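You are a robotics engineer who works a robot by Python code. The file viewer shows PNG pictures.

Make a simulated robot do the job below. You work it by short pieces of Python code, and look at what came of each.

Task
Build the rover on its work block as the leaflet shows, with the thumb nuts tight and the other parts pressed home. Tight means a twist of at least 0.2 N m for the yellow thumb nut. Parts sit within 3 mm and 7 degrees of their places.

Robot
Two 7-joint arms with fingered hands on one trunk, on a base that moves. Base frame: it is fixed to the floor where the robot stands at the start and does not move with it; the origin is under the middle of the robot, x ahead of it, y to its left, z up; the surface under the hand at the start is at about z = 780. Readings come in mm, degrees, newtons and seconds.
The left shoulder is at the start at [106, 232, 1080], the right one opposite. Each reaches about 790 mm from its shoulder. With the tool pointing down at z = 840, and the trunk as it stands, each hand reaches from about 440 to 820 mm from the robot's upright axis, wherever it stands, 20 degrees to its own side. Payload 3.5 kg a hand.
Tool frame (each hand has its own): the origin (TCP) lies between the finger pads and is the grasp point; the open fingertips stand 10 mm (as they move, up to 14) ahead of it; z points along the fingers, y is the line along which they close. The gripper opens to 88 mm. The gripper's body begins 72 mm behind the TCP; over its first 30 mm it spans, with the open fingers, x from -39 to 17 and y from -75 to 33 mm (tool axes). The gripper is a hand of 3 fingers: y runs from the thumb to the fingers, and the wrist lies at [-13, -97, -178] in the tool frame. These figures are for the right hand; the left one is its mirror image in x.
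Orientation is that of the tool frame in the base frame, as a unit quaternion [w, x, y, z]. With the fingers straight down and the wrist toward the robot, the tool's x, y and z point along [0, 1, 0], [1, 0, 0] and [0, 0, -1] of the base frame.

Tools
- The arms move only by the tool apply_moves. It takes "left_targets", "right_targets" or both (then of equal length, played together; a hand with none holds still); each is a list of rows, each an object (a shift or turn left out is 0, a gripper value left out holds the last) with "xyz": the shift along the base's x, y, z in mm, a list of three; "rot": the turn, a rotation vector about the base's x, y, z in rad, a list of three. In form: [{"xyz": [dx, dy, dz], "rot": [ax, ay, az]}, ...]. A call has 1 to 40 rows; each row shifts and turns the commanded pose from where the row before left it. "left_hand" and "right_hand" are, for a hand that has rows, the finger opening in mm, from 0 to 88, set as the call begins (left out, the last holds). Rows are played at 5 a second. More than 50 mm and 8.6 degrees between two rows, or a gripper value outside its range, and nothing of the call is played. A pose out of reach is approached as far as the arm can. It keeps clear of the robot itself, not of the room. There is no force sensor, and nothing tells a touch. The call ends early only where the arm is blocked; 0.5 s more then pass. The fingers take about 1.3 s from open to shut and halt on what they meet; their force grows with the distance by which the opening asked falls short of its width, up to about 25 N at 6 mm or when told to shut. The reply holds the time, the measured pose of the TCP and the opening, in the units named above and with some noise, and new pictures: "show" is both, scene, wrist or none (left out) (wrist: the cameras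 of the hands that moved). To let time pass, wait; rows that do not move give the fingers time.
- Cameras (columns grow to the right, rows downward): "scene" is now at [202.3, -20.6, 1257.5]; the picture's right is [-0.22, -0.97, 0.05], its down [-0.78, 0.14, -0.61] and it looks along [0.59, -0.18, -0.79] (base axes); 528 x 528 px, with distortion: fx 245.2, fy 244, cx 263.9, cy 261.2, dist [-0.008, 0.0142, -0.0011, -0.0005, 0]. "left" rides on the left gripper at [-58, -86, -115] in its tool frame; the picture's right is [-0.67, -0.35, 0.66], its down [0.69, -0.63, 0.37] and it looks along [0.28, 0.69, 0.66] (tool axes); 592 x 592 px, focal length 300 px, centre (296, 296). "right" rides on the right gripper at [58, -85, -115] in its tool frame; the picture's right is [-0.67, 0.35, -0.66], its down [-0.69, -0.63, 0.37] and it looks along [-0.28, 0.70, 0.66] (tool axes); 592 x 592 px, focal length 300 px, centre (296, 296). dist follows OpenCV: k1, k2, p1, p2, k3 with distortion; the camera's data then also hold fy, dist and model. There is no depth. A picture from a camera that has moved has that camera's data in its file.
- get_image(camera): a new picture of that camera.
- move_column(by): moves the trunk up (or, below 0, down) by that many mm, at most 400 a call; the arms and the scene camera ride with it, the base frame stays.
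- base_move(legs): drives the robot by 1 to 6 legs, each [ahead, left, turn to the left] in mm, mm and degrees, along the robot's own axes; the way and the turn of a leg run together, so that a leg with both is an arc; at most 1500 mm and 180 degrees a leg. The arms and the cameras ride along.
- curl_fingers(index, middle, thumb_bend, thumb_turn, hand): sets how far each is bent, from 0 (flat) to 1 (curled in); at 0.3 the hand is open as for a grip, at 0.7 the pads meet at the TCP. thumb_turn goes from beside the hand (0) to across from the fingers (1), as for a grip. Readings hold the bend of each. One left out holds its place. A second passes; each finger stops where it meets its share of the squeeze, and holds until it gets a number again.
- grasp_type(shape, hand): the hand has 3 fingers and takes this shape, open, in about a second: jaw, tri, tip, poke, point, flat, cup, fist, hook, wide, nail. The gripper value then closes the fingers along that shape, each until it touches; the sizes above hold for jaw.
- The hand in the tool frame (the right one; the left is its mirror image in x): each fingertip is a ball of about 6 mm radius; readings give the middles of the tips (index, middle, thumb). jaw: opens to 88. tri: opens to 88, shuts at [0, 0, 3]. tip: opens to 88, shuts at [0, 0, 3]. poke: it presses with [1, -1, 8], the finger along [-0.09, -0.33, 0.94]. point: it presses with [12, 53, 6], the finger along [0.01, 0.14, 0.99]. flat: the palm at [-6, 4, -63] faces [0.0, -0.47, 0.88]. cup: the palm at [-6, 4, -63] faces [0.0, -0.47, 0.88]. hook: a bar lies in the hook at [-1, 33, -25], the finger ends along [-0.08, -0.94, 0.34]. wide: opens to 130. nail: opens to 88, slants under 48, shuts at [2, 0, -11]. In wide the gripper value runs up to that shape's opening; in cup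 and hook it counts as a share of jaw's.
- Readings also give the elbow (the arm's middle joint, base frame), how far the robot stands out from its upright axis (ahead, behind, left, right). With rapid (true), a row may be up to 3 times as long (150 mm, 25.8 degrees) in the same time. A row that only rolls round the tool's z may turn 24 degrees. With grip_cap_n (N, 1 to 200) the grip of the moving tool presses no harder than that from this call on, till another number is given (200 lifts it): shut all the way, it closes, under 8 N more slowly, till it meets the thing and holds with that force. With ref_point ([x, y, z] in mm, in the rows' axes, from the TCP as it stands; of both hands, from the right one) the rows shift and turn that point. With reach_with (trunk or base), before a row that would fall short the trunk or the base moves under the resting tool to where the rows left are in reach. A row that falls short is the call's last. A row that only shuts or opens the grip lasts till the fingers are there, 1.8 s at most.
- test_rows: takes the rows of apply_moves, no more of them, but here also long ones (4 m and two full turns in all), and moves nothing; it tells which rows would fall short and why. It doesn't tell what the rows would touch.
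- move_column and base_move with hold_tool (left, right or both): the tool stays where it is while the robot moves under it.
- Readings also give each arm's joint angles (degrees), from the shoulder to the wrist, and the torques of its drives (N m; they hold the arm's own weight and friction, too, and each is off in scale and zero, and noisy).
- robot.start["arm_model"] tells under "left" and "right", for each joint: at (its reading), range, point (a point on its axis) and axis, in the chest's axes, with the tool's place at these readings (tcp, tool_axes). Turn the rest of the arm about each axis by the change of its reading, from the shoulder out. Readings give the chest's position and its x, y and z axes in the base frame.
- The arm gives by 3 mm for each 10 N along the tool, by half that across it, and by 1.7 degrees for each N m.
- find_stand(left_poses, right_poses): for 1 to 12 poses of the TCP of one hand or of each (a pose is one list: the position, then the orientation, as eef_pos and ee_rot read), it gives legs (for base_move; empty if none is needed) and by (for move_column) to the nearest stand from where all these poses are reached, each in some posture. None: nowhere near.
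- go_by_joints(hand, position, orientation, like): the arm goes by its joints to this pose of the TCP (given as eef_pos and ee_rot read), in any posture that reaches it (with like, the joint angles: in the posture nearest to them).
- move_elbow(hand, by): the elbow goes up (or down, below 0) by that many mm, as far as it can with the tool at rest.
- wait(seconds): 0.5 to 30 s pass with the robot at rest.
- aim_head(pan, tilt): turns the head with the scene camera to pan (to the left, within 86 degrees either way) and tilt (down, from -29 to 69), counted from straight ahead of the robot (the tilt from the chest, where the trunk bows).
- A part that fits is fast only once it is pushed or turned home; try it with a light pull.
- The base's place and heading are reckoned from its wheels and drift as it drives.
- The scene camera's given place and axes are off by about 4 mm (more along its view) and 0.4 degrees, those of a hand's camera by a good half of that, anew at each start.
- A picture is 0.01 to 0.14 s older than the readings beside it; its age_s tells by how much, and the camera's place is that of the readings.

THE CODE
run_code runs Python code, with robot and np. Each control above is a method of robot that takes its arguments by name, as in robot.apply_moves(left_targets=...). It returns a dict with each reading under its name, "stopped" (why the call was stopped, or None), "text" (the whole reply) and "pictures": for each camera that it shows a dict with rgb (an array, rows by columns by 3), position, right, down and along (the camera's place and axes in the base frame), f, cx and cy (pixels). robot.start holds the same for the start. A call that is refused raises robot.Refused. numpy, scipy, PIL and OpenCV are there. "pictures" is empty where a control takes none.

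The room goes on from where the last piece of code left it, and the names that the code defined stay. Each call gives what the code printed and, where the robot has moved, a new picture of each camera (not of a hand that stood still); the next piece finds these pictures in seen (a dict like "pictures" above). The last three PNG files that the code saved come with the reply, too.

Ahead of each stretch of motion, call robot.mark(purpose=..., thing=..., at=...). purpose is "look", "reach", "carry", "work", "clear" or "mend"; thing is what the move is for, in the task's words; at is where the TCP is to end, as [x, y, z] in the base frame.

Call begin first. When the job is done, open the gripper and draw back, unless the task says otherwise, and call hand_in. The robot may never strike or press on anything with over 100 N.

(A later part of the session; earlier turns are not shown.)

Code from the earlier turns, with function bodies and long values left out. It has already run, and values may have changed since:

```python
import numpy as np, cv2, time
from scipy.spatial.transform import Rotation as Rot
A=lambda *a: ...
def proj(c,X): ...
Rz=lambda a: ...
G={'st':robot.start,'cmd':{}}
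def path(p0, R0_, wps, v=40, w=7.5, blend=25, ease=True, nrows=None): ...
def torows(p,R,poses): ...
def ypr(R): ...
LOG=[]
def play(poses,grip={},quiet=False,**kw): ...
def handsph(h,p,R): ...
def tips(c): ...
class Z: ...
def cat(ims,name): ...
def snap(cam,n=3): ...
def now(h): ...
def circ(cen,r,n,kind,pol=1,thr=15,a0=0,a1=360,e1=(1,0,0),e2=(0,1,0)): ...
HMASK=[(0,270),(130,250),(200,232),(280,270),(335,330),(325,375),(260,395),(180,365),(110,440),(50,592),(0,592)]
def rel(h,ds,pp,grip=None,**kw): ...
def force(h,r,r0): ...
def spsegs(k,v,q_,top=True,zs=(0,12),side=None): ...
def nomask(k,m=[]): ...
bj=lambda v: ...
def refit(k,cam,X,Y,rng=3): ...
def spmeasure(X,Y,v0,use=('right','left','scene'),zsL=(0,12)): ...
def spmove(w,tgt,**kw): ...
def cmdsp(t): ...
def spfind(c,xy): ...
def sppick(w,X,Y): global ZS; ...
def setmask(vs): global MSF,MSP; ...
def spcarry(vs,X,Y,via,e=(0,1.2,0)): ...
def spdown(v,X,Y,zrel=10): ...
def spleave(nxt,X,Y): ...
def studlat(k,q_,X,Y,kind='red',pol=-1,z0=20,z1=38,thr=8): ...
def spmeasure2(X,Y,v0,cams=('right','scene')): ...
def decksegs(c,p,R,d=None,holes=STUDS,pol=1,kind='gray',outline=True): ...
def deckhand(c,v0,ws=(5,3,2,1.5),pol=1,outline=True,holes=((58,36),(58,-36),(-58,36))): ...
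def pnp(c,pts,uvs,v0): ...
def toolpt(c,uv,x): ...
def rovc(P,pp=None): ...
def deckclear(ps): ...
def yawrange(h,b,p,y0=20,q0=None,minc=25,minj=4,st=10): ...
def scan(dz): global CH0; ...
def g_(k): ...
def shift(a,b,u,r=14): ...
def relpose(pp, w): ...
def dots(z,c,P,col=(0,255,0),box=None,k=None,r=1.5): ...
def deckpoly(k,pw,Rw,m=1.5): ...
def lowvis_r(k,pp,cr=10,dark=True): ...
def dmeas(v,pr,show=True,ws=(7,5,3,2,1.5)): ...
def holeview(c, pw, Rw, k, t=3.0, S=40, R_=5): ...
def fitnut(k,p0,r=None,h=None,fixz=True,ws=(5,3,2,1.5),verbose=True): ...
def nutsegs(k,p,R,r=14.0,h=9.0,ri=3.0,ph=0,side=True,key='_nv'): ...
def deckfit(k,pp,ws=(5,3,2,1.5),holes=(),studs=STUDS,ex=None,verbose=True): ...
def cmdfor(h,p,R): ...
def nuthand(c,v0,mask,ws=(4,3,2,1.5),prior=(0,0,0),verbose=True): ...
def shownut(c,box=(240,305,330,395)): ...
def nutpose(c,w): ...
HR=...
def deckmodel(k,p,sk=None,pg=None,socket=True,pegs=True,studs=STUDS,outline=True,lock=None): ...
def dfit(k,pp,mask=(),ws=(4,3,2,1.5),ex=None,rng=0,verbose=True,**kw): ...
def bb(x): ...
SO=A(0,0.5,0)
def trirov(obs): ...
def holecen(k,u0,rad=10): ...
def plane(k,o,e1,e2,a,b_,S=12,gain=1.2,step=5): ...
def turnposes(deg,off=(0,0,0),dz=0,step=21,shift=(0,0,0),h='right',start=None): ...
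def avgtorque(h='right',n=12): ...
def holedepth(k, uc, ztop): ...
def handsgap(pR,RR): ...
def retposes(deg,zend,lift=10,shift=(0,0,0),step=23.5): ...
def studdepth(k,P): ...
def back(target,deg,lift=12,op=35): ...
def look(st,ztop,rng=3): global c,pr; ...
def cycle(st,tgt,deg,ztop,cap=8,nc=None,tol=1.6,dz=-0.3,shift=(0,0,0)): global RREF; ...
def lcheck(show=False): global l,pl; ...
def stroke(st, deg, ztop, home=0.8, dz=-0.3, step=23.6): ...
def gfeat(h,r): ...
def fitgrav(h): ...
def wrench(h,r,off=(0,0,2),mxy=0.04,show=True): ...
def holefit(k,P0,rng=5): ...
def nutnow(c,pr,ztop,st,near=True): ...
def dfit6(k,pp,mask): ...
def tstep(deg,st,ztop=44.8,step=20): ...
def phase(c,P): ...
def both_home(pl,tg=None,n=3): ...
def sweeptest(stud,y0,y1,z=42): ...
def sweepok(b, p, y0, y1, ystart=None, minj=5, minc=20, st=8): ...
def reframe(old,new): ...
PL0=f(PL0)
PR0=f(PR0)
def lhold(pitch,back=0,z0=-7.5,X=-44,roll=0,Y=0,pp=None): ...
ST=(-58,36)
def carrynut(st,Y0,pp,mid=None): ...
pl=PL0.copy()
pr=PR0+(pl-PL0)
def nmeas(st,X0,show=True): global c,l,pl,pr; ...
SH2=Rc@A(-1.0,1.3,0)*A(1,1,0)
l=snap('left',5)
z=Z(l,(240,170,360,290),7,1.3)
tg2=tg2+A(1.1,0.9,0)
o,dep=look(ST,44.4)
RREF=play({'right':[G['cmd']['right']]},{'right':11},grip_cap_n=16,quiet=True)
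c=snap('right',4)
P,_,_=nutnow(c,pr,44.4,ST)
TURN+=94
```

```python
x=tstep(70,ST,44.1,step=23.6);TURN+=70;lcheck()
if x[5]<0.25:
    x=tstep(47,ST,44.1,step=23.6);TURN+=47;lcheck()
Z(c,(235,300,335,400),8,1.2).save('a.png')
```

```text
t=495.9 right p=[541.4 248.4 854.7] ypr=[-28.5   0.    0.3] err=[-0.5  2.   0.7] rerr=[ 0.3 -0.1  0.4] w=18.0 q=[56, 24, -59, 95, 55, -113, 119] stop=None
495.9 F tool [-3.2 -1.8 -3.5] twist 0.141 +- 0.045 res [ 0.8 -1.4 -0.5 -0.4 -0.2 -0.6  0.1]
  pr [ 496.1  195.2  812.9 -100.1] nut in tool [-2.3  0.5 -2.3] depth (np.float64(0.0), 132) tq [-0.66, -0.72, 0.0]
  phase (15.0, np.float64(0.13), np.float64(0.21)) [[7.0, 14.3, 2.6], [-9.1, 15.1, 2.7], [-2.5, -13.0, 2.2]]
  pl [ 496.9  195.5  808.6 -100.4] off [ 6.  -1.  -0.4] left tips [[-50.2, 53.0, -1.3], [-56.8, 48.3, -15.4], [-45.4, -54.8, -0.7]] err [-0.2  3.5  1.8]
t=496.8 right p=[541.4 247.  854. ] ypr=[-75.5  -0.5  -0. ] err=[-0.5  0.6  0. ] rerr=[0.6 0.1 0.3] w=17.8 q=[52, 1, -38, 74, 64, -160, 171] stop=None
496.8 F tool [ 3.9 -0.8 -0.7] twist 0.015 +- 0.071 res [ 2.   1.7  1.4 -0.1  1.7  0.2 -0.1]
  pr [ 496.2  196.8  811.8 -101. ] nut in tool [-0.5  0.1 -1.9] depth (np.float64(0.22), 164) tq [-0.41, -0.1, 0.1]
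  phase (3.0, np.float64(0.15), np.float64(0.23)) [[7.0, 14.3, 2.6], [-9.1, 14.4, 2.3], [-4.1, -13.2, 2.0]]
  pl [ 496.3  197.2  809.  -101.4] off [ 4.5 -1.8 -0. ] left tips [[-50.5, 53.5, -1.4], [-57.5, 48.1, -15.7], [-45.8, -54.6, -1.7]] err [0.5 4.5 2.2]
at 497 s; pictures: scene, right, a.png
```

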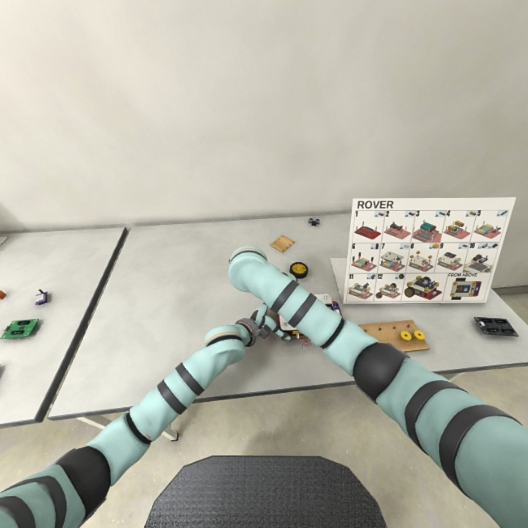

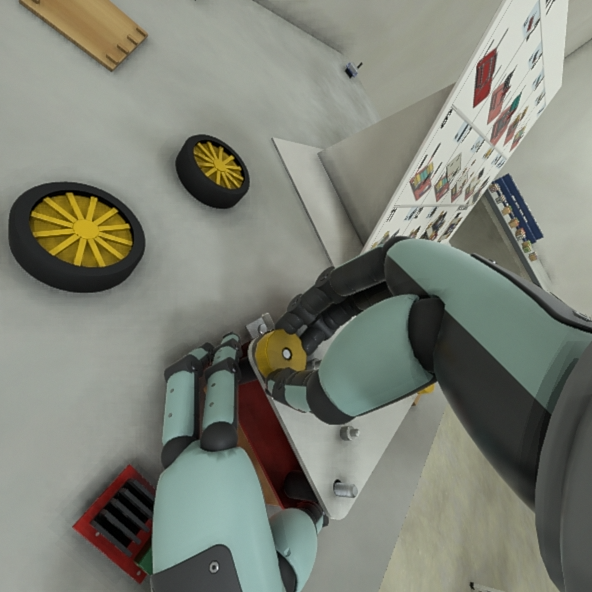

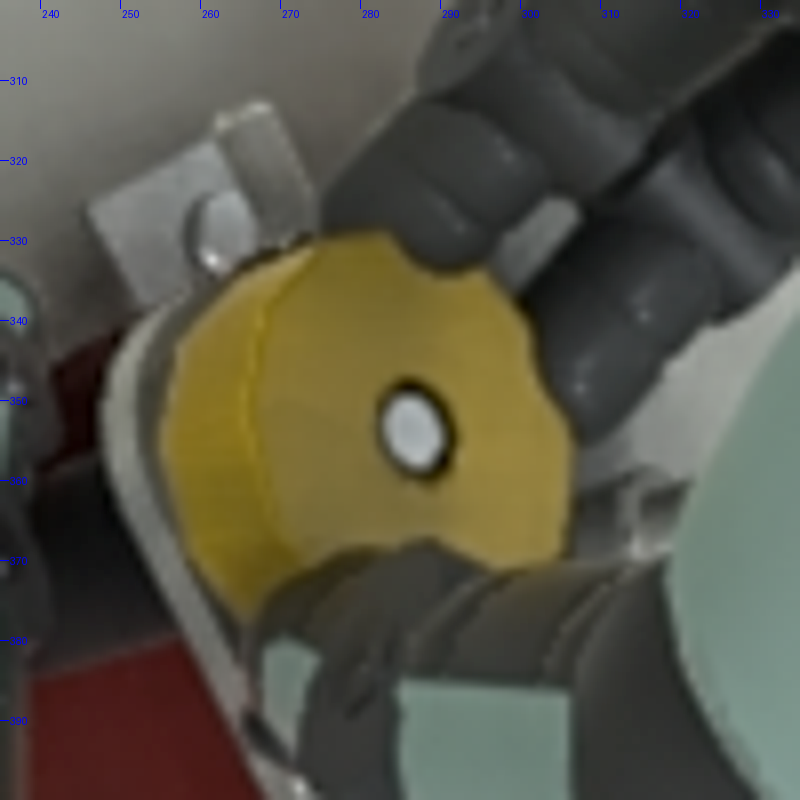

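```python
tg2=tg2+A(0.3,0.8,0)
back(tg2,211);o,dep=look(ST,44.1)
RREF=play({'right':[G['cmd']['right']]},{'right':10},grip_cap_n=22,quiet=True);wrench('right',RREF)
c=snap('right',4);P,_,_=nutnow(c,pr,44.1,ST);print('phase0',phase(c,P))
x=tstep(36,ST,44.0,step=18);TURN+=36;lcheck()
```

```text
t=499.9 right p=[541.7 247.9 854.5] ypr=[135.2   0.1  -0. ] err=[-0.6  0.7  0.5] rerr=[0.  0.  0.1] w=35.7 q=[78, 10, -58, 25, 141, -123, -80] stop=None
  pr [ 495.9  195.4  810.7 -100.3] nut in tool [ 0.9 -0.1 -0.3] depth (np.float64(0.06), 231) tq [0.33, 0.11, 0.01]
501.2 F tool [ 0.9  2.2 -1.3] twist -0.056 +- 0.036 res [-0.9  1.8 -0.8  0.4  1.   0.3 -0.3]
phase0 (6.0, np.float64(0.15), np.float64(0.25))
t=502.1 right p=[539.5 248.3 853.7] ypr=[99.4 -0.2  0.4] err=[-2.7  1.  -0.3] rerr=[-0.4  0.4  0.2] w=16.5 q=[68, 27, -59, 60, 129, -90, -52] stop=None
502.1 F tool [-3.   2.8 -1.6] twist 0.146 +- 0.038 res [ 0.1  2.2 -1.1  0.2  1.   0.7 -0.4]
  pr [ 496.1  196.4  810.1 -100. ] nut in tool [-2.1 -0.  -0.4] depth (np.float64(0.17), 127) tq [1.11, 1.1, 0.03]
  phase (8.0, np.float64(0.13), np.float64(0.2)) [[4.2, 12.4, 2.8], [-9.0, 13.2, 2.2], [-9.0, -13.8, 0.4]]
  pl [ 495.9  197.8  809.5 -100.6] off [ 4.  -2.3  0.5] left tips [[-50.9, 52.9, -2.1], [-56.3, 48.0, -16.8], [-45.5, -54.2, -2.4]] err [-1.1  4.6  2. ]
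at 502 s; pictures: scene, right
```

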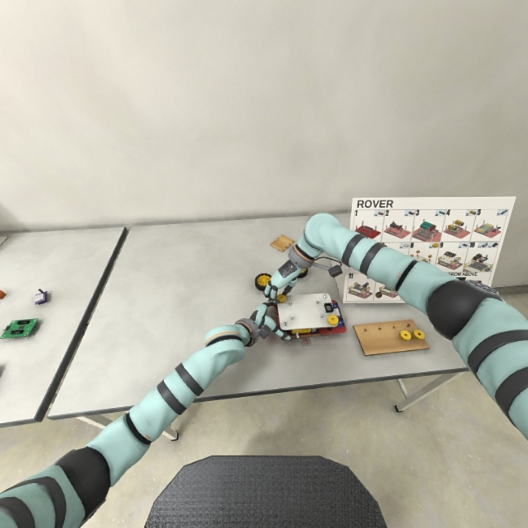

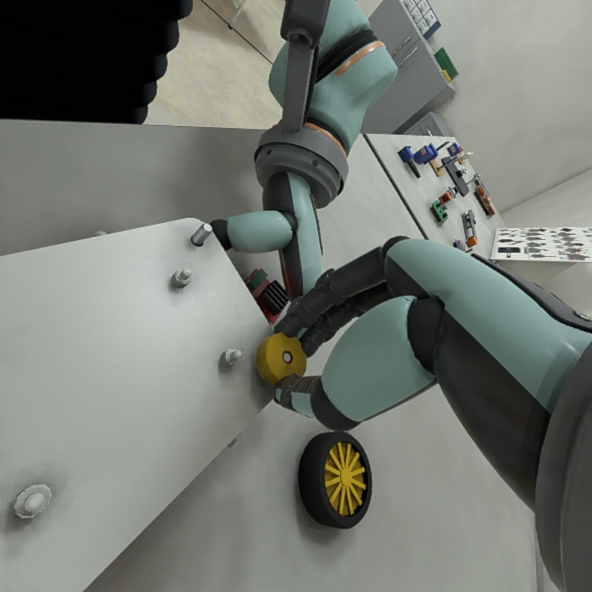

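```python
z2=Z(c,(235,300,345,410),8,1.2)
z=Z(l,(240,170,360,290),7,1.3)
cat([z.im,z2.im],'a.png')
print(((tips(c)-pr[:3])@Rz(pr[3])-A(*ST,0)).round(1))
for i in range(4):
    pass
for r in LOG:
    if 'right_fingertips' in r and 423<r['t']<438 : wrench('right',r); print('   ',r['right_fingertips'])
```

```text
[[-11.  -10.3  40.8]
 [-16.1   1.9  41.3]
 [  9.4  10.9  43.2]]
423.3 F tool [ 0.7 -0.2 -0.4] twist -0.006 +- 0.036 res [-1.1  0.1  0.5 -0.7  0.3 -0.2 -0.1]
    [[4.5, 23.2, 3.7], [-9.3, 22.2, 3.7], [-0.5, -24.6, 2.5]]
424.4 F tool [-1.7  1.8 -1.7] twist -0.008 +- 0.036 res [ 0.3  0.2  0.1 -0.7  0.2  0.2 -0.2]
    [[5.2, 16.3, 3.5], [-9.0, 15.1, 2.1], [0.6, -16.0, 1.7]]
425.3 F tool [-0.3  2.2 -2.2] twist -0.063 +- 0.035 res [-2.5  0.7  1.   1.3 -0.5 -0.2  0.2]
    [[6.6, 14.9, 3.2], [-10.7, 15.6, 2.0], [-0.7, -14.2, 1.9]]
426.2 F tool [ 1.   0.2 -2.2] twist -0.032 +- 0.036 res [-3.1 -0.2  1.2 -0.3 -0.  -0.4  0.1]
    [[6.6, 14.9, 3.2], [-9.0, 15.2, 2.2], [-0.7, -14.2, 1.9]]
427.1 F tool [-2.1 -1.4  0.1] twist 0.044 +- 0.037 res [-2.   0.2  0.4 -1.   0.7 -0.2 -0.2]
    [[6.0, 15.4, 3.5], [-9.2, 15.6, 2.9], [1.2, -14.8, 1.7]]
427.9 F tool [-4.4  2.4  1.8] twist 0.1 +- 0.043 res [ 0.3  1.2 -0.9  0.3  0.4  0.9 -0.5]
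    [[5.7, 15.0, 2.9], [-9.2, 15.6, 2.9], [1.2, -14.8, 1.7]]
430.9 F tool [ 0.5 -0.4  1.5] twist 0.036 +- 0.036 res [-0.1  1.   0.   1.  -0.5  0.4 -0. ]
    [[4.5, 22.9, 2.8], [-9.2, 22.8, 2.3], [-0.1, -23.6, 2.5]]
432.0 F tool [-1.3  1.9 -1.2] twist -0.031 +- 0.036 res [-1.5 -0.9  0.6 -1.5  0.8 -0.6  0. ]
    [[4.0, 16.4, 1.7], [-9.2, 16.6, 1.5], [1.1, -15.7, 2.2]]
432.9 F tool [ 0.2  0.3 -1.5] twist 0.033 +- 0.035 res [-1.7  0.6  0.7  0.6 -0.2 -0.1  0.1]
    [[6.0, 14.1, 3.4], [-9.4, 15.0, 1.4], [-5.3, -15.1, 1.3]]
433.7 F tool [ 2.2  0.1 -0.9] twist 0.145 +- 0.036 res [-2.  -0.3  0.4 -2.   0.9 -0.4 -0.2]
    [[5.6, 15.2, 2.9], [-9.0, 13.2, 2.4], [-4.1, -14.0, 1.7]]
434.6 F tool [ 1.3 -1.8 -0.6] twist 0.221 +- 0.037 res [-2.6 -0.3  1.1 -0.1 -0.3 -0.3  0.2]
    [[6.1, 15.6, 2.7], [-8.8, 15.0, 1.2], [-2.9, -13.7, 1.7]]
435.5 F tool [-1.9 -1.8  0.1] twist 0.341 +- 0.039 res [-1.3  0.7  0.2  0.4 -0.1  0.2 -0.1]
    [[6.1, 15.6, 2.7], [-9.7, 14.1, 1.8], [-2.8, -12.2, 0.9]]
436.2 F tool [-2.2 -1.3 -0.3] twist 0.421 +- 0.04 res [-0.2 -0.1  0.1 -0.2  0.2 -0.1 -0. ]
    [[6.1, 15.6, 2.7], [-9.3, 12.6, 2.1], [-2.8, -12.2, 0.9]]
437.2 F tool [-4.7 -0.8  2.5] twist 0.314 +- 0.039 res [ 0.5 -0.1  0.2  1.5 -1.7  0.   0.5]
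    [[7.2, 18.0, 4.3], [-9.0, 9.7, 1.2], [2.8, -12.4, 2.8]]
at 502 s; pictures: a.png
```

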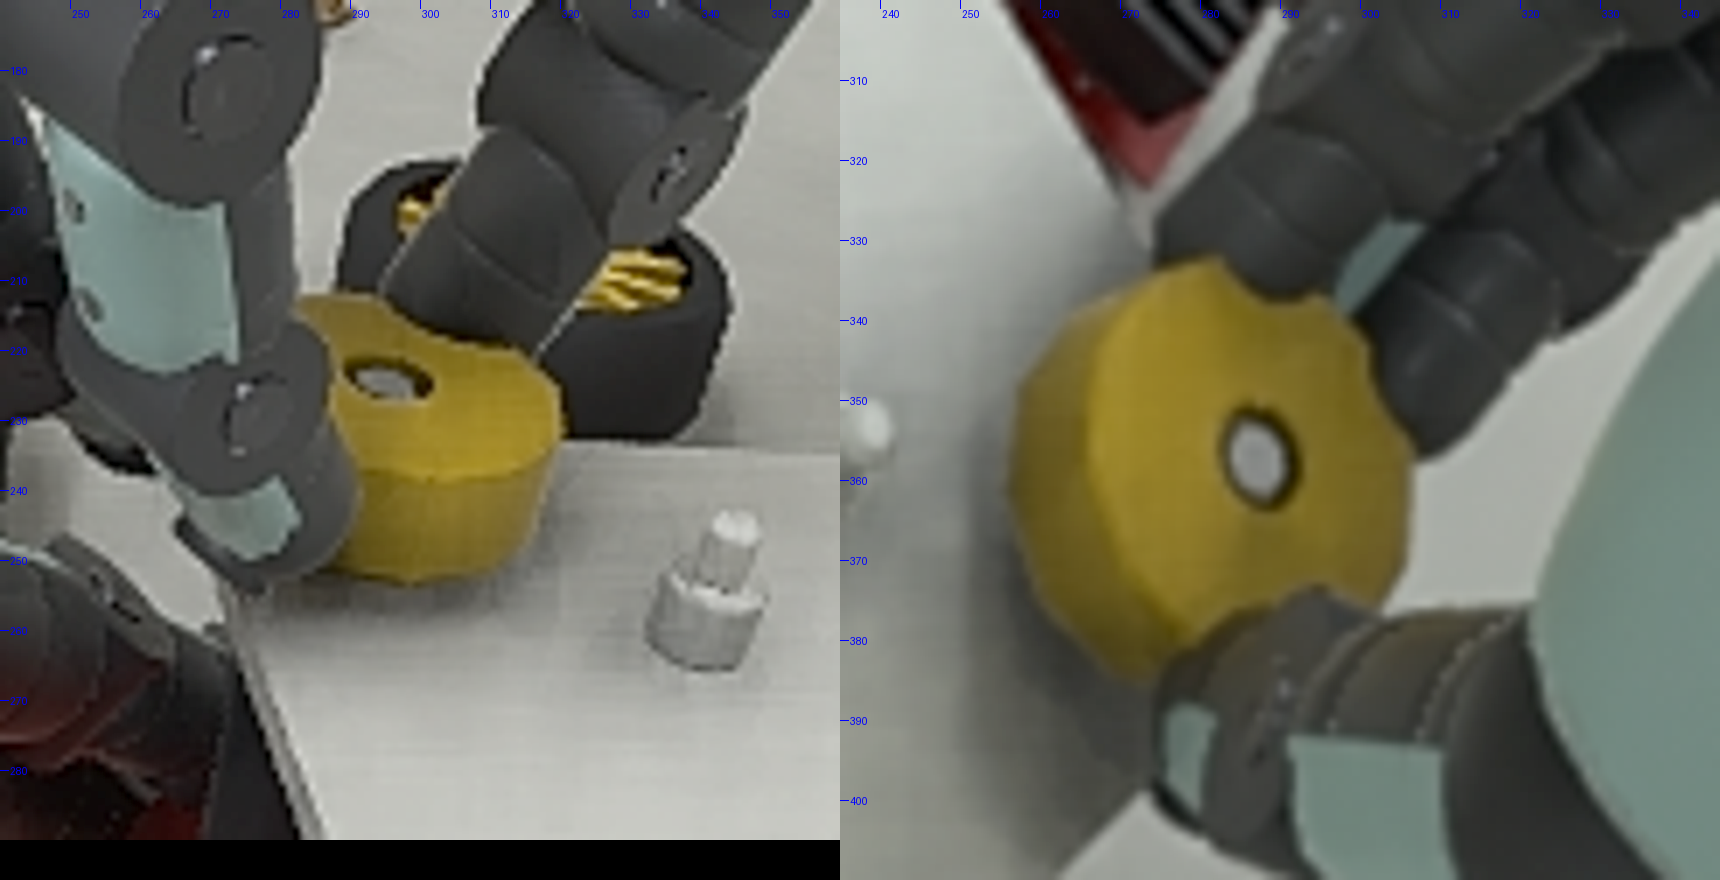

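```python
def tstep2(deg,st,ztop,sh=(0,0,0),n=3):
    pc,Rc=G['cmd']['right']
    r=play({'right':turnposes(-deg,step=deg/n+1e-6,shift=Rc@A(sh))});x=wrench('right',r);o,dep=look(st,ztop,rng=4);P,_,_=nutnow(c,pr,ztop,st);print('  phase',phase(c,P),r['right_fingertips']);return x
x=tstep2(28,ST,44.0,sh=(-1.2,0,0.8),n=4);TURN+=28;lcheck()
```

```text
t=503.4 right p=[543.4 248.8 853.3] ypr=[71.3  0.  -0.2] err=[0.  1.3 0.1] rerr=[-0.1 -0.1  0.2] w=16.9 q=[63, 36, -60, 78, 110, -67, -26] stop=None
503.4 F tool [13.1 -1.2 -5.6] twist -0.003 +- 0.041 res [-1.7  2.2 -0.3 -2.   2.5  1.1 -0.9]
  pr [ 496.7  196.6  810.2 -100.5] nut in tool [ 0.4 -0.5 -0.8] depth (np.float64(0.16), 109) tq [2.62, -0.17, 0.4]
  phase (15.0, np.float64(0.11), np.float64(0.23)) [[4.8, 13.8, 2.9], [-9.2, 10.7, 1.5], [-5.9, -13.3, 0.8]]
  pl [ 495.6  197.5  809.5 -100.9] off [ 4.3 -2.6  0.5] left tips [[-51.1, 52.0, -2.4], [-56.4, 48.1, -16.7], [-45.5, -54.7, -2.6]] err [-1.1  4.2  2.2]
at 503 s; pictures: scene, right
```

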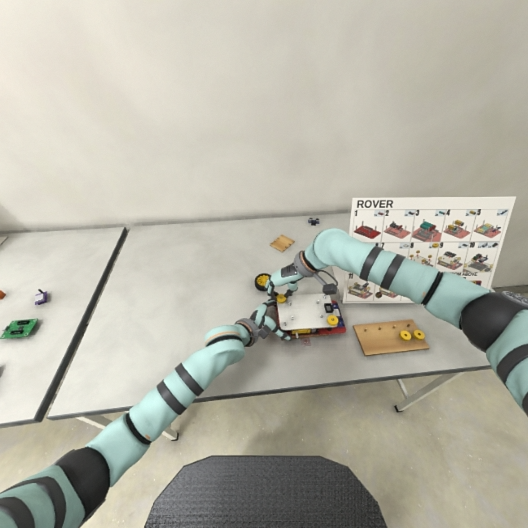

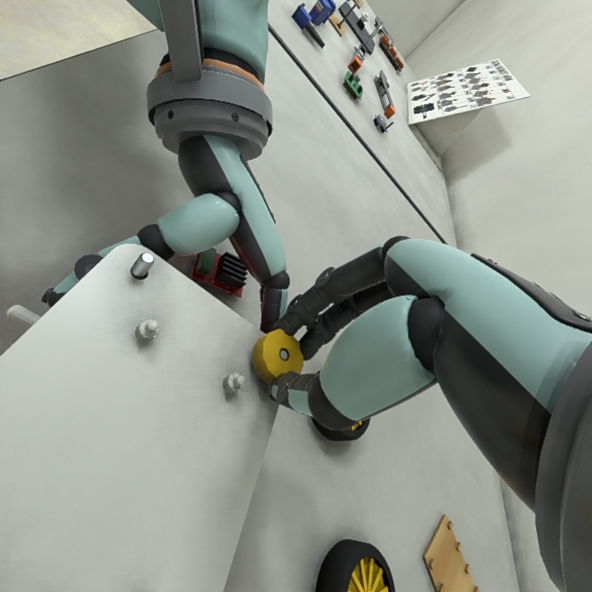

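```python
x=tstep2(24,ST,44.0,sh=(0.9,0,0.0),n=3);TURN+=24;lcheck()
```

```text
t=504.5 right p=[546.1 247.2 856.8] ypr=[47.   0.1 -0.2] err=[ 3.5 -0.5  3.6] rerr=[-0.2 -0.1 -0.1] w=10.2 q=[63, 40, -64, 89, 85, -56, 10] stop=None
504.5 F tool [19.2 -6.1 -4. ] twist -0.331 +- 0.043 res [-0.8  3.8 -0.6 -3.8  4.1  2.5 -1.3]
  pr [499.7 196.2 811.8 -98.4] nut in tool [3.1 3.3 1. ] depth (np.float64(-0.49), 57) tq [3.7, 0.76, 0.28]
Traceback (most recent call last):
  File "code338", line 1, in <module>
    x=tstep2(24,ST,44.0,sh=(0.9,0,0.0),n=3);TURN+=24;lcheck()
  File "code337", line 3, in tstep2
    r=play({'right':turnposes(-deg,step=deg/n+1e-6,shift=Rc@A(sh))});x=wrench('right',r);o,dep=look(st,ztop,rng=4);P,_,_=nutnow(c,pr,ztop,st);print('  phase',phase(c,P),r['right_fingertips']);return x
                                                                                                                                                              ~~~~~^^^^^
  File "code307", line 8, in phase
    rows=np.array(rows);th=np.radians(rows[:,1]);out=[]
                                      ~~~~^^^^^
IndexError: too many indices for array: array is 1-dimensional, but 2 were indexed
at 504 s; pictures: scene, right
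```

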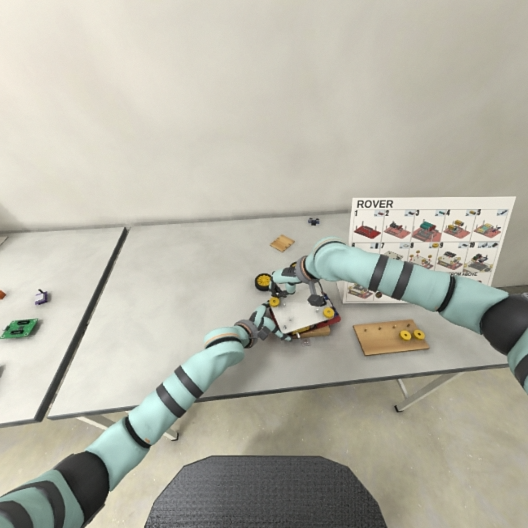

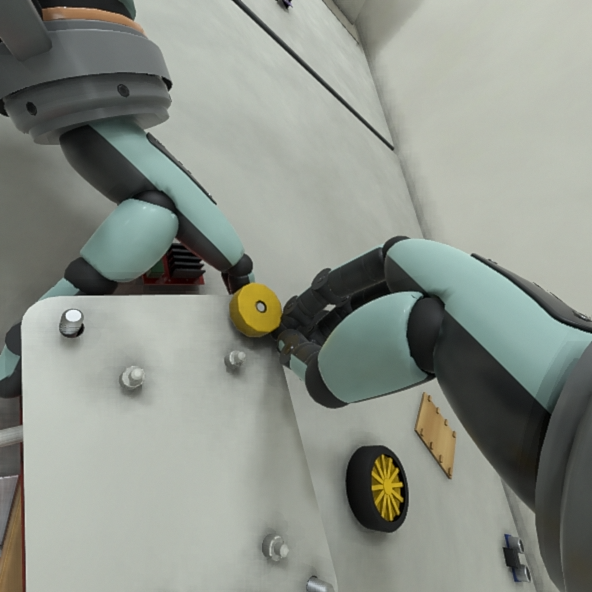

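```python
c=snap('right',4);l=snap('left',4);s=snap('scene',4)
print(G['st']['text'])
Z(l,(0,0,592,592),1.6,1.1).save('a.png');Z(s,(230,220,400,370),6,1.1).save('b.png');Z(c,(0,150,400,592),2.4,1.1).save('c.png')
```

```text
t: 504.5
left_eef_pos: [502.0, 248.7, 804.4]
left_ee_rot: [0.307, 0.644, 0.602, -0.359]
left_gripper_width: 93.1
left_shape: wide
left_bend: [0.3, 0.32, 0.16, 0.94]
left_fingertips: [[-4.0, 51.0, 1.5], [8.2, 47.6, 3.5], [-5.0, -55.9, -1.1]]
left_joint angles: [19.5, 11.7, -37.3, 93.4, 20.4, -39.5, 88.0]
left_joint torques: [10.7, -2.03, 1.3, 3.28, -0.51, 0.39, -0.38]
left_elbow: [262.5, 651.6, 896.2]
right_eef_pos: [545.2, 243.9, 857.3]
right_ee_rot: [0.002, 0.366, 0.931, -0.001]
right_gripper_width: 10.2
right_shape: wide
right_bend: [0.65, 0.71, 0.76, 1.0]
right_fingertips: [[6.6, 10.5, 2.8], [-9.4, 4.9, 0.2], [2.4, 4.1, -3.1]]
right_joint angles: [62.6, 40.2, -64.3, 89.1, 85.3, -55.8, 10.4]
right_joint torques: [11.19, -2.44, 2.37, 8.66, 3.7, 0.76, 0.28]
right_elbow: [261.8, -11.6, 1070.7]
right joints allow a turn about the tool's z of: [130.0, -90.0]
trunk travel left (down, up): [-259.0, 195.0]
robot x, y, heading: [59.1, 419.2, -15.1]
stands out: [553.0, 265.0, 346.0, 431.0]
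chest position: [60.5, 418.5, 1183.4]
chest axes: [[0.9611, -0.2554, -0.1053], [0.2568, 0.9665, 0.0002], [0.1017, -0.0273, 0.9944]]
head pan, tilt: [0.0, 39.9]
at 504 s; pictures: a.png, b.png, c.png
```

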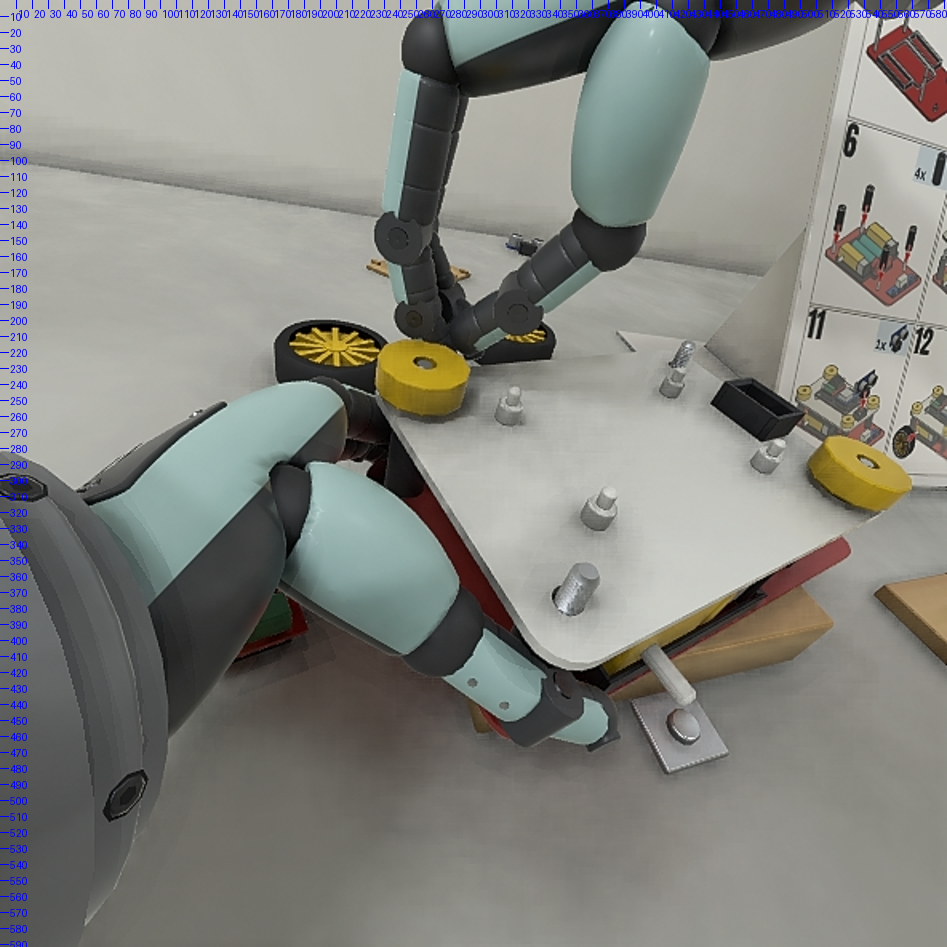

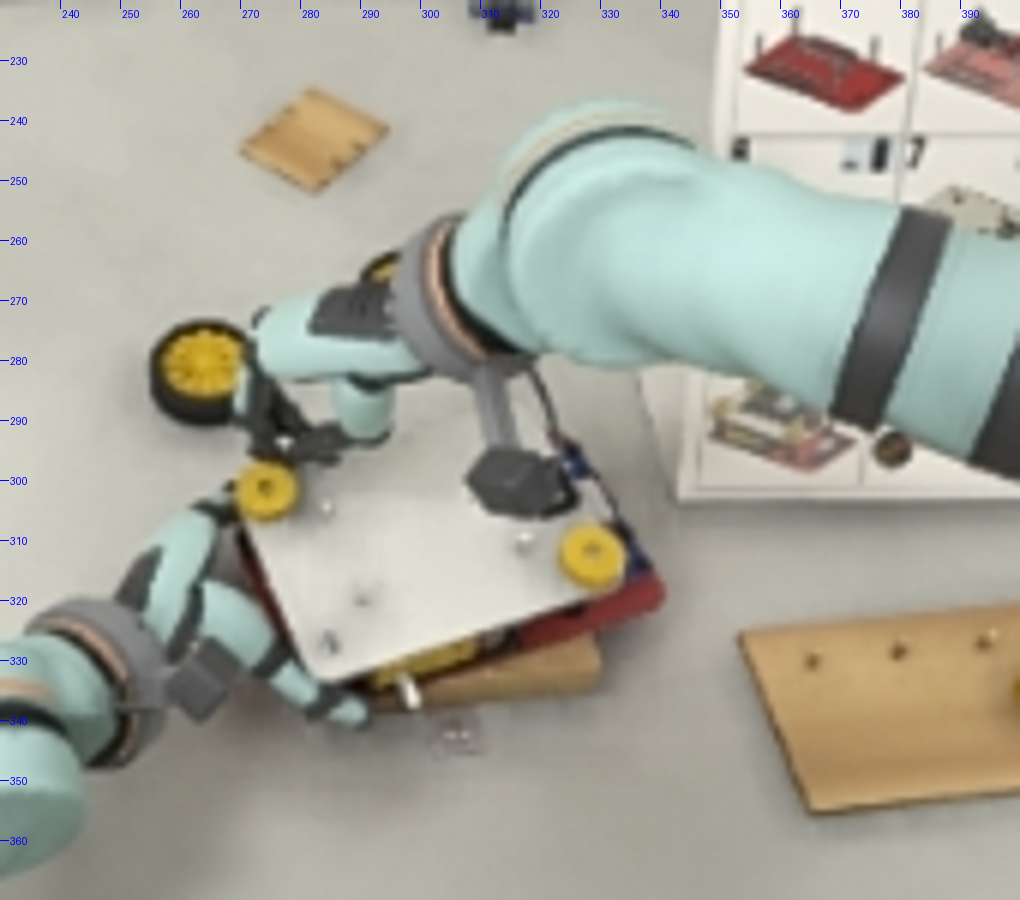

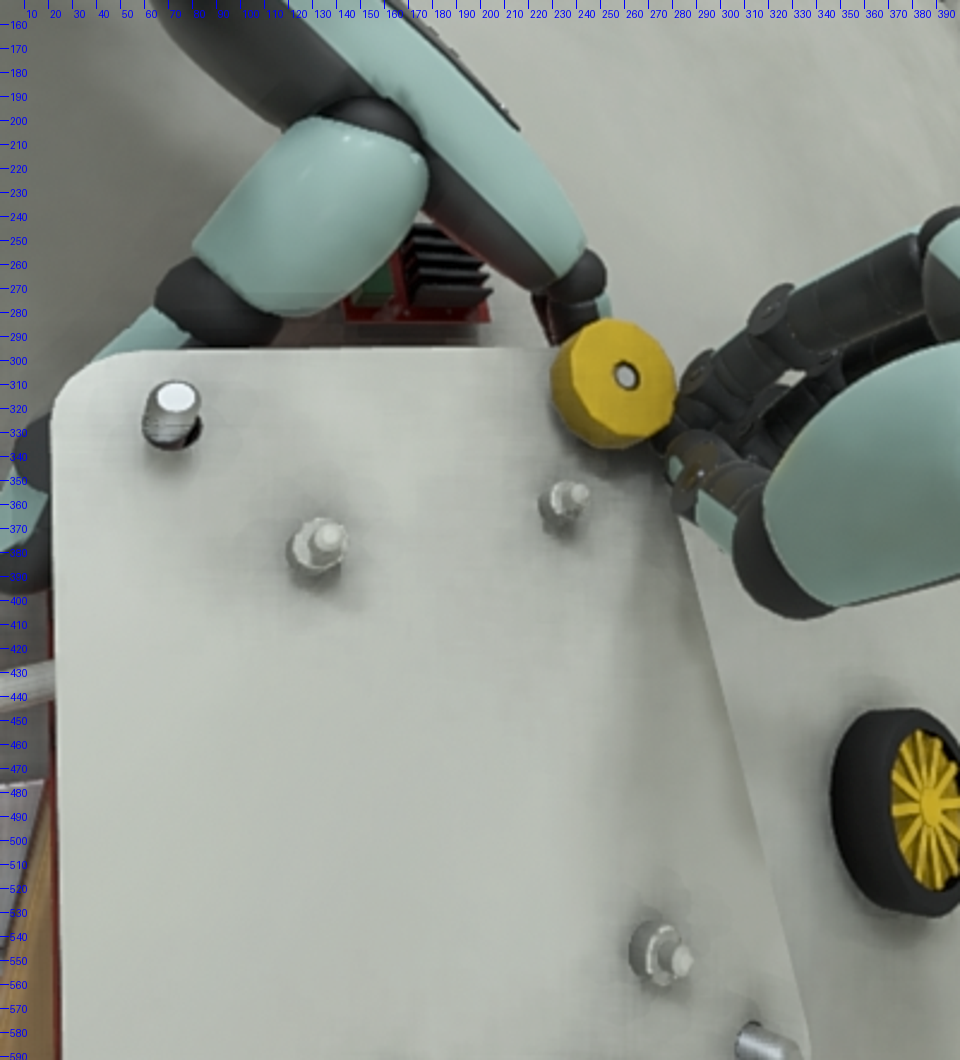

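```python
from scipy.optimize import least_squares
def pose6(obs,p0,R0_):
    def f(w):
        R=Rot.from_rotvec(w[3:]).as_matrix()@R0_
        return np.concatenate([(proj(k,w[:3]+A(P)@R.T)-A(U)).ravel() for k,P,U in obs])
    s_=least_squares(f,np.r_[p0,0,0,0]);R=Rot.from_rotvec(s_.x[3:]).as_matrix()@R0_
    print('pos',s_.x[:3].round(1),'yaw,pitch,roll',Rot.from_matrix(R).as_euler('ZYX',degrees=True).round(1),'rms',np.sqrt(np.mean(s_.fun**2)).round(2));return s_.x[:3],R
PTS=A([(-58,36.5,44),(58,-35.5,44),(-58,-35.5,44),(58,36.5,44),(-37,20.4,43),(-37,-20.4,43),(36.5,20.3,43),(36.5,-20.3,43)])
UL=A([(424,364),(869,462),(586,572),(688,345),(514,391),(608,492),(680,370),(780,443)])/1.6-0.5
p6,R6=pose6([(l,PTS,UL)],PL0[:3],Rz(PL0[3]))
UR=A([(626,375),(176,397),(580,493),(328,537),(683,961)])/2.4+A(0,150)-0.5
p6r,R6r=pose6([(c,PTS[[0,2,4,5,6]],UR)],p6,R6)
print('left tips in rover',((tips(l)-p6)@R6).round(1))
print('right tips in rover',((tips(c)-p6r)@R6r).round(1))
for X in [(-70,-49,0),(-70,49,0),(100,-49,0),(100,49,0)]: print(X,'in home frame',((p6+R6@A(X)-PL0[:3])@Rz(PL0[3])).round(1))
print('left tips home',((tips(l)-PL0[:3])@Rz(PL0[3])).round(1))
print('right tips home',((tips(c)-PR0[:3])@Rz(PR0[3])).round(1))
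print(force('right',G['st'],RREF), force('left',G['st'],RREF))
```

```text
pos [504.7 210.9 812.9] yaw,pitch,roll [-85.3   0.    1.6] rms 1.34
pos [503.8 210.1 815.2] yaw,pitch,roll [-83.8   1.    0.3] rms 0.68
left tips in rover [[-26.   53.1  -9.5]
 [-31.7  49.9 -20.6]
 [-45.3 -51.6  -0.4]]
right tips in rover [[-44.8  49.8  37.8]
 [-29.   56.   40.7]
 [-37.5  47.7  43.8]]
(-70, -49, 0) in home frame [-65.6 -61.1   2.5]
(-70, 49, 0) in home frame [-90.6  33.6   5.3]
(100, -49, 0) in home frame [ 98.8 -17.8   2.5]
(100, 49, 0) in home frame [73.8 76.9  5.3]
left tips home [[-49.1  49.1  -4.1]
 [-53.9  44.8 -15.3]
 [-41.1 -57.4   2. ]]
right tips home [[-68.7  41.7  42.2]
 [-55.3  51.9  44.9]
 [-61.1  41.6  48.1]]
[-14.4   8.3   3.1] [ 8.3 -9.8 -2.3]
at 504 s; pictures: none, as the robot has not moved
```

```python
robot.mark(purpose='mend',thing='rover',at=list(now('right')[0]+A(5,-3,22)))
r=rel('right',[(1,1.5,0.5),(2.5,3.5,1),(4,5.5,2.5),(5,7,7),(5,7,14),(5,7,20),(5,7,24)],PR0)
c=snap('right',4);l=snap('left',4)
print(G['st']['left_fingertips'],G['st']['right_fingertips']);wrench('right',r)
Z(l,(0,0,592,592),1.6,1.1).save('a.png')
```

```text
t=506.5 right p=[547.9 242.2 878.4] ypr=[47.1 -0.1 -0. ] err=[-0.7  0.6  1.2] rerr=[-0.1  0.1 -0.1] w=10.5 q=[65, 42, -64, 90, 88, -58, 11] stop=None
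[[-3.8, 53.0, 1.0], [9.7, 48.6, 4.2], [-7.4, -53.7, -0.6]] [[4.9, 10.7, 2.7], [-8.9, 11.7, 3.3], [0.2, -12.1, 1.3]]
506.5 F tool [0.1 0.8 1. ] twist -0.009 +- 0.042 res [ 1.1 -0.5 -0.1 -0.1 -0.1 -0.3  0.1]
at 507 s; pictures: scene, right, left, a.png
```

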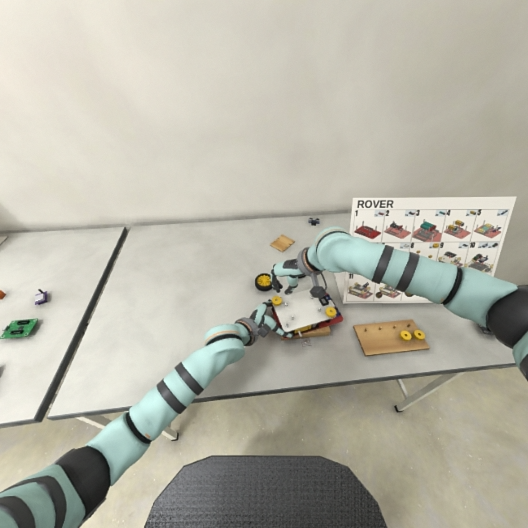

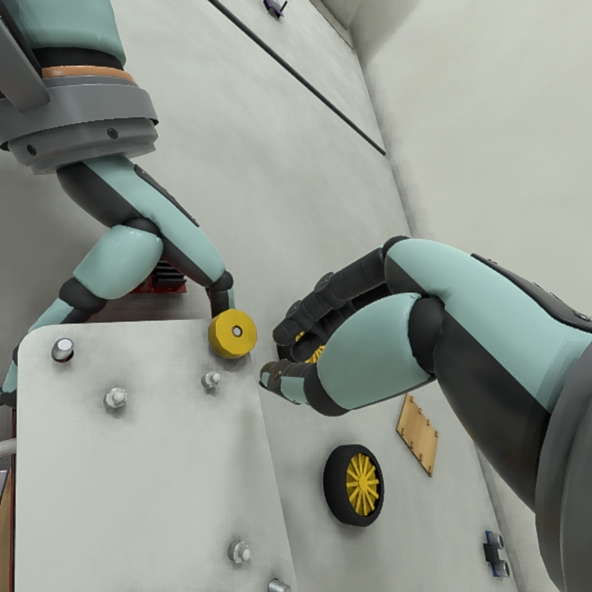

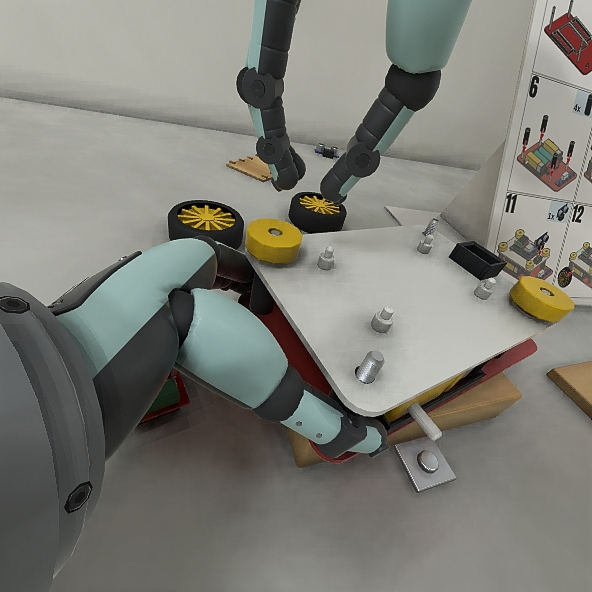

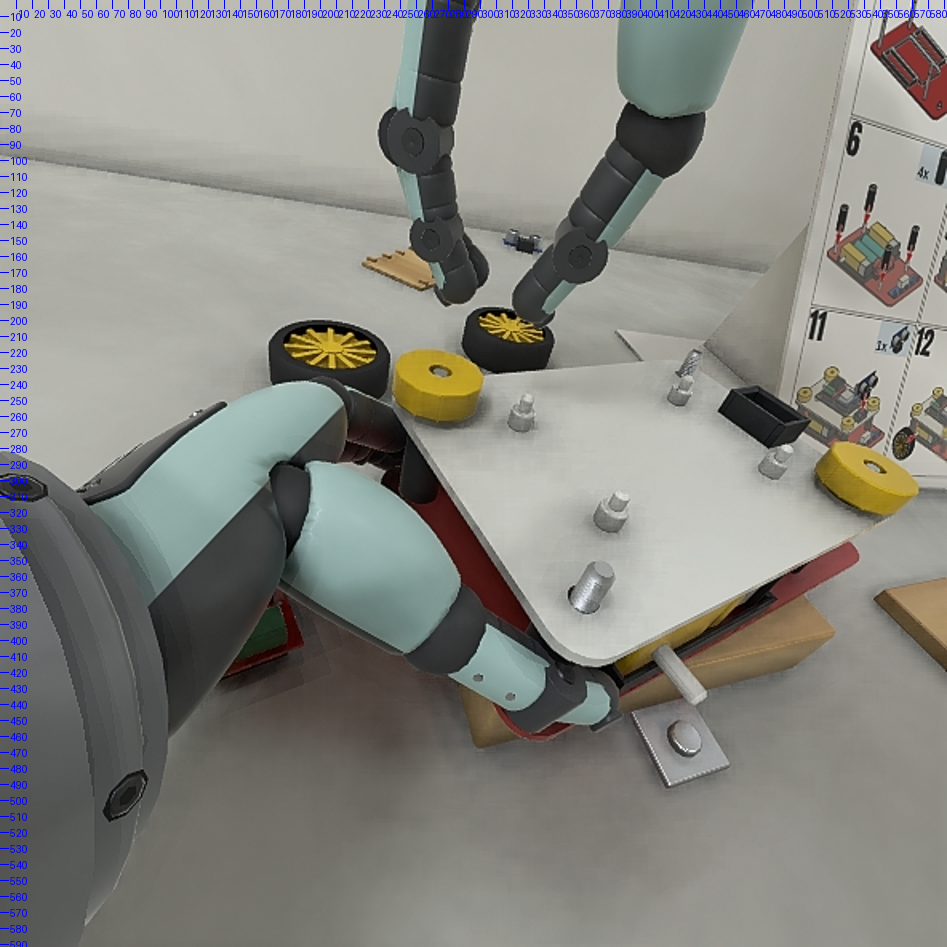

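```python
UL=A([(440,371),(874,466),(602,568),(695,354),(527,398),(622,497),(688,380),(787,449)])/1.6-0.5
p6,R6=pose6([(l,PTS,UL)],PL0[:3],Rz(PL0[3]))
print('left tips in rover',((tips(l)-p6)@R6).round(1))
for X in [(-70,-49,0),(-70,49,0),(100,-49,0),(100,49,0)]: print(X,'in home frame',((p6+R6@A(X)-PL0[:3])@Rz(PL0[3])).round(1))
print('left tips home',((tips(l)-PL0[:3])@Rz(PL0[3])).round(1));print(force('left',G['st'],RREF))
Z(l,(270,380,470,500),6,1.3).save('a.png');Z(l,(190,220,310,340),7,1.6).save('b.png');Z(c,(170,250,280,370),7,1.6).save('c.png')
```

```text
pos [504.6 203.8 810.7] yaw,pitch,roll [-86.5   0.6  -0.2] rms 1.01
left tips in rover [[-31.5  56.7  -6.1]
 [-37.   52.5 -18.9]
 [-47.6 -48.5   2.3]]
(-70, -49, 0) in home frame [-60.  -58.8   2.6]
(-70, 49, 0) in home frame [-82.9  36.5   2.2]
(100, -49, 0) in home frame [105.3 -19.1   0.7]
(100, 49, 0) in home frame [82.4 76.2  0.4]
left tips home [[-47.4  52.9  -4.3]
 [-51.8  47.6 -17.1]
 [-38.3 -53.1   4.7]]
[-3.3 -0.2 -2. ]
at 507 s; pictures: a.png, b.png, c.png
```

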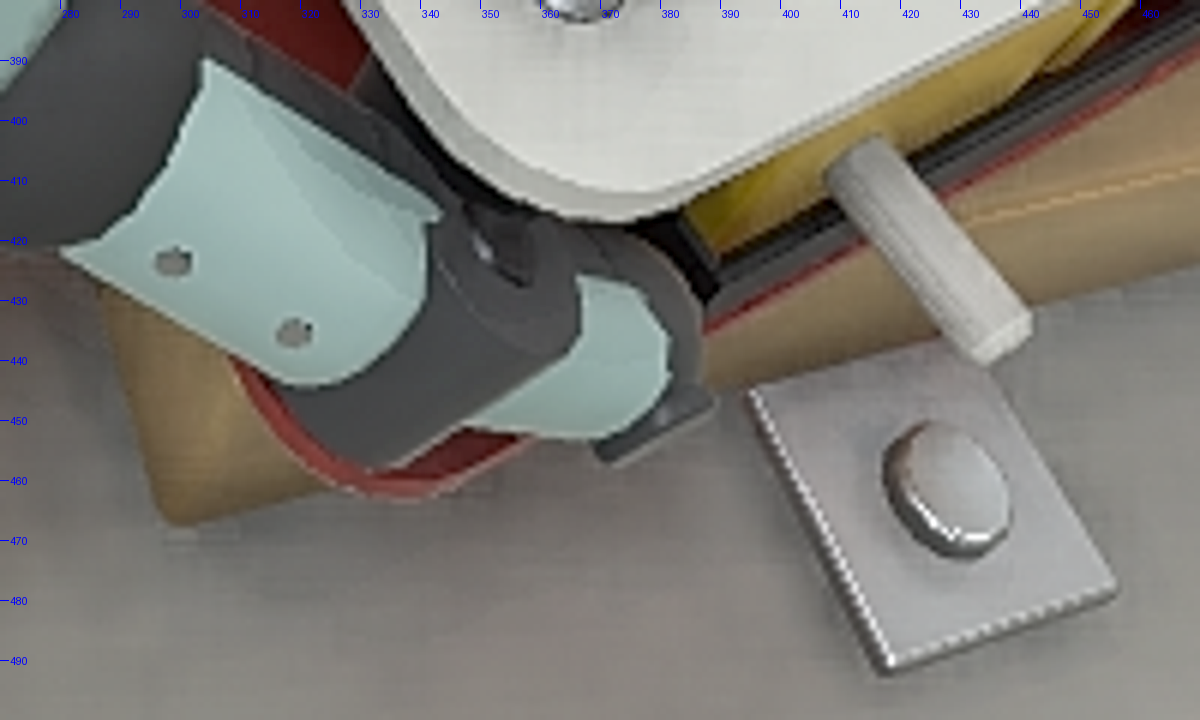

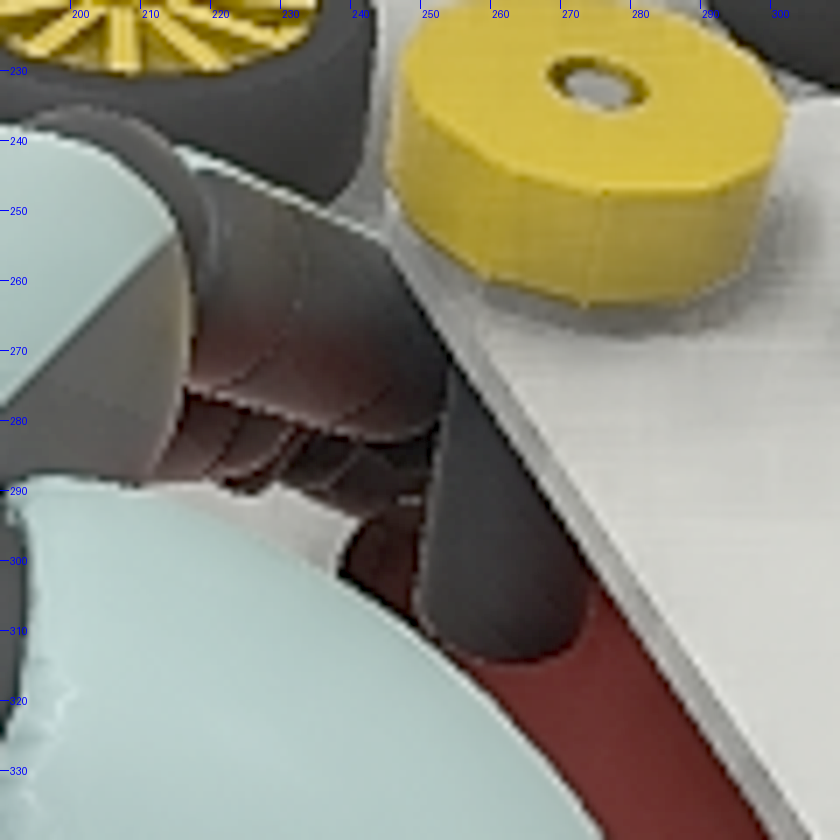

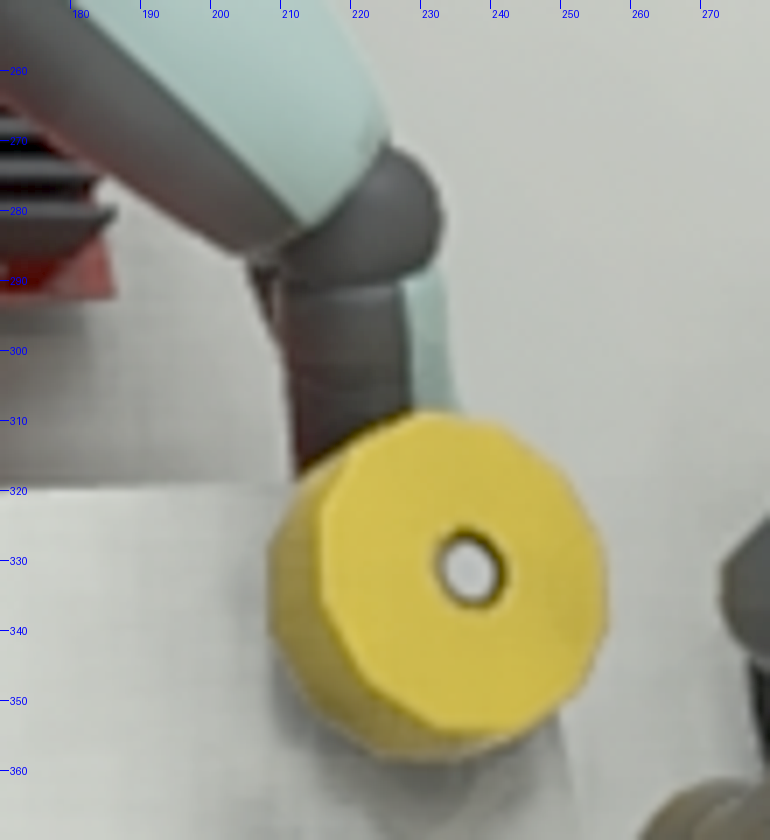

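```python
pl=dfit(l,A(*p6[:2],809,-86.5),[HMASK],rng=3);print(pl)
LHOME=G['cmd']['left'];print(LHOME[0],lhold(34,0,z0=-7,X=-37,roll=2.3)[0],now('left')[0])
def lrig(pp,base=None,d=(0,0,0)):
    p,R=base or LHOME;Rr=Rz(pp[3]-PL0[3]);q=A(pp[0],pp[1],PL0[2])+Rr@(p-PL0[:3])+Rz(pp[3])@A(d);return q,Rr@R
pt,Rt=lrig(pl,d=(-3,0,-0.7));print(pt,ypr(Rt))
ps=path(*LHOME,[(pt,Rt)],v=8,w=3.5)
print(len(ps),robot.test_rows(left_targets=torows(*LHOME,ps))['text'].split('left fingertips')[0])
pR,RR=now('right');m=min(np.linalg.norm(a-b_)-ra-rb for a,ra in handsph('right',pR,RR) for b_,rb in handsph('left',pt,Rt)[1:]);print('gap',m)
```

```text
fit [506.01 201.98 809.23 -87.42] n 62 / 98 med 0.15 sd [0.07 0.23 0.09 0.05]
[506.01 201.98 809.23 -87.42]
[506.07 242.   802.  ] [505.31 237.75 802.  ] [506.72 246.76 804.63]
[504.02 246.26 801.3 ] [  7.1  -2.3 -56. ]
6 every row is in reach

gap 42.1385643383765
at 507 s; pictures: scene
```

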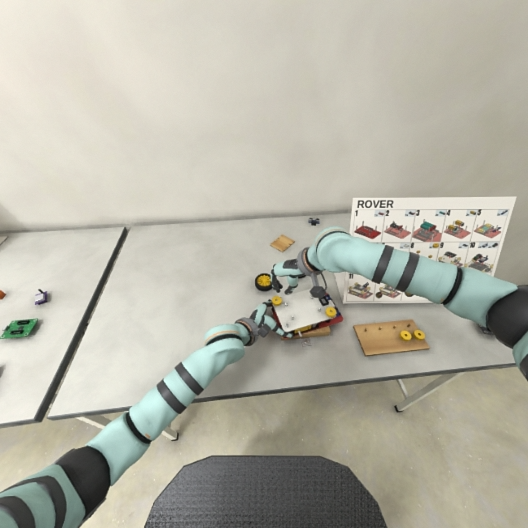

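```python
robot.mark(purpose='mend',thing='base plate',at=list(pt))
r=play({'left':[LHOME]*3+ps},{'left':120},grip_cap_n=11)
lcheck();c=snap('right',4);pr=dfit(c,pl+A(-1,-1,2.5,0.5),HR,rng=5)
print(((tips(l)-pl[:3])@Rz(pl[3])).round(1))
Z(l,(150,200,560,520),2.5,1.2).save('a.png')
```

```text
t=510.0 left p=[503.9 248.6 801.6] ypr=[  7.1  -2.4 -55.8] err=[-0.1  2.3  0.3] rerr=[0.2 0.1 0. ] w=121.7 q=[13, 3, -35, 95, 0, -45, 102] stop=None
  pl [506.5 202.  808.8 -86.8] off [-2.   7.4 -0.2] left tips [[-54.8, 66.3, -1.4], [-62.0, 64.5, -13.2], [-49.1, -66.3, 0.8]] err [-0.1  2.3  0.3]
fit [505.95 200.85 812.29 -86.22] n 33 / 98 med 0.06 sd [0.03 0.06 0.12 0.06]
[[-54.8  66.3  -1.4]
 [-62.   64.5 -13.2]
 [-49.1 -66.3   0.8]]
at 510 s; pictures: scene, left, a.png
```

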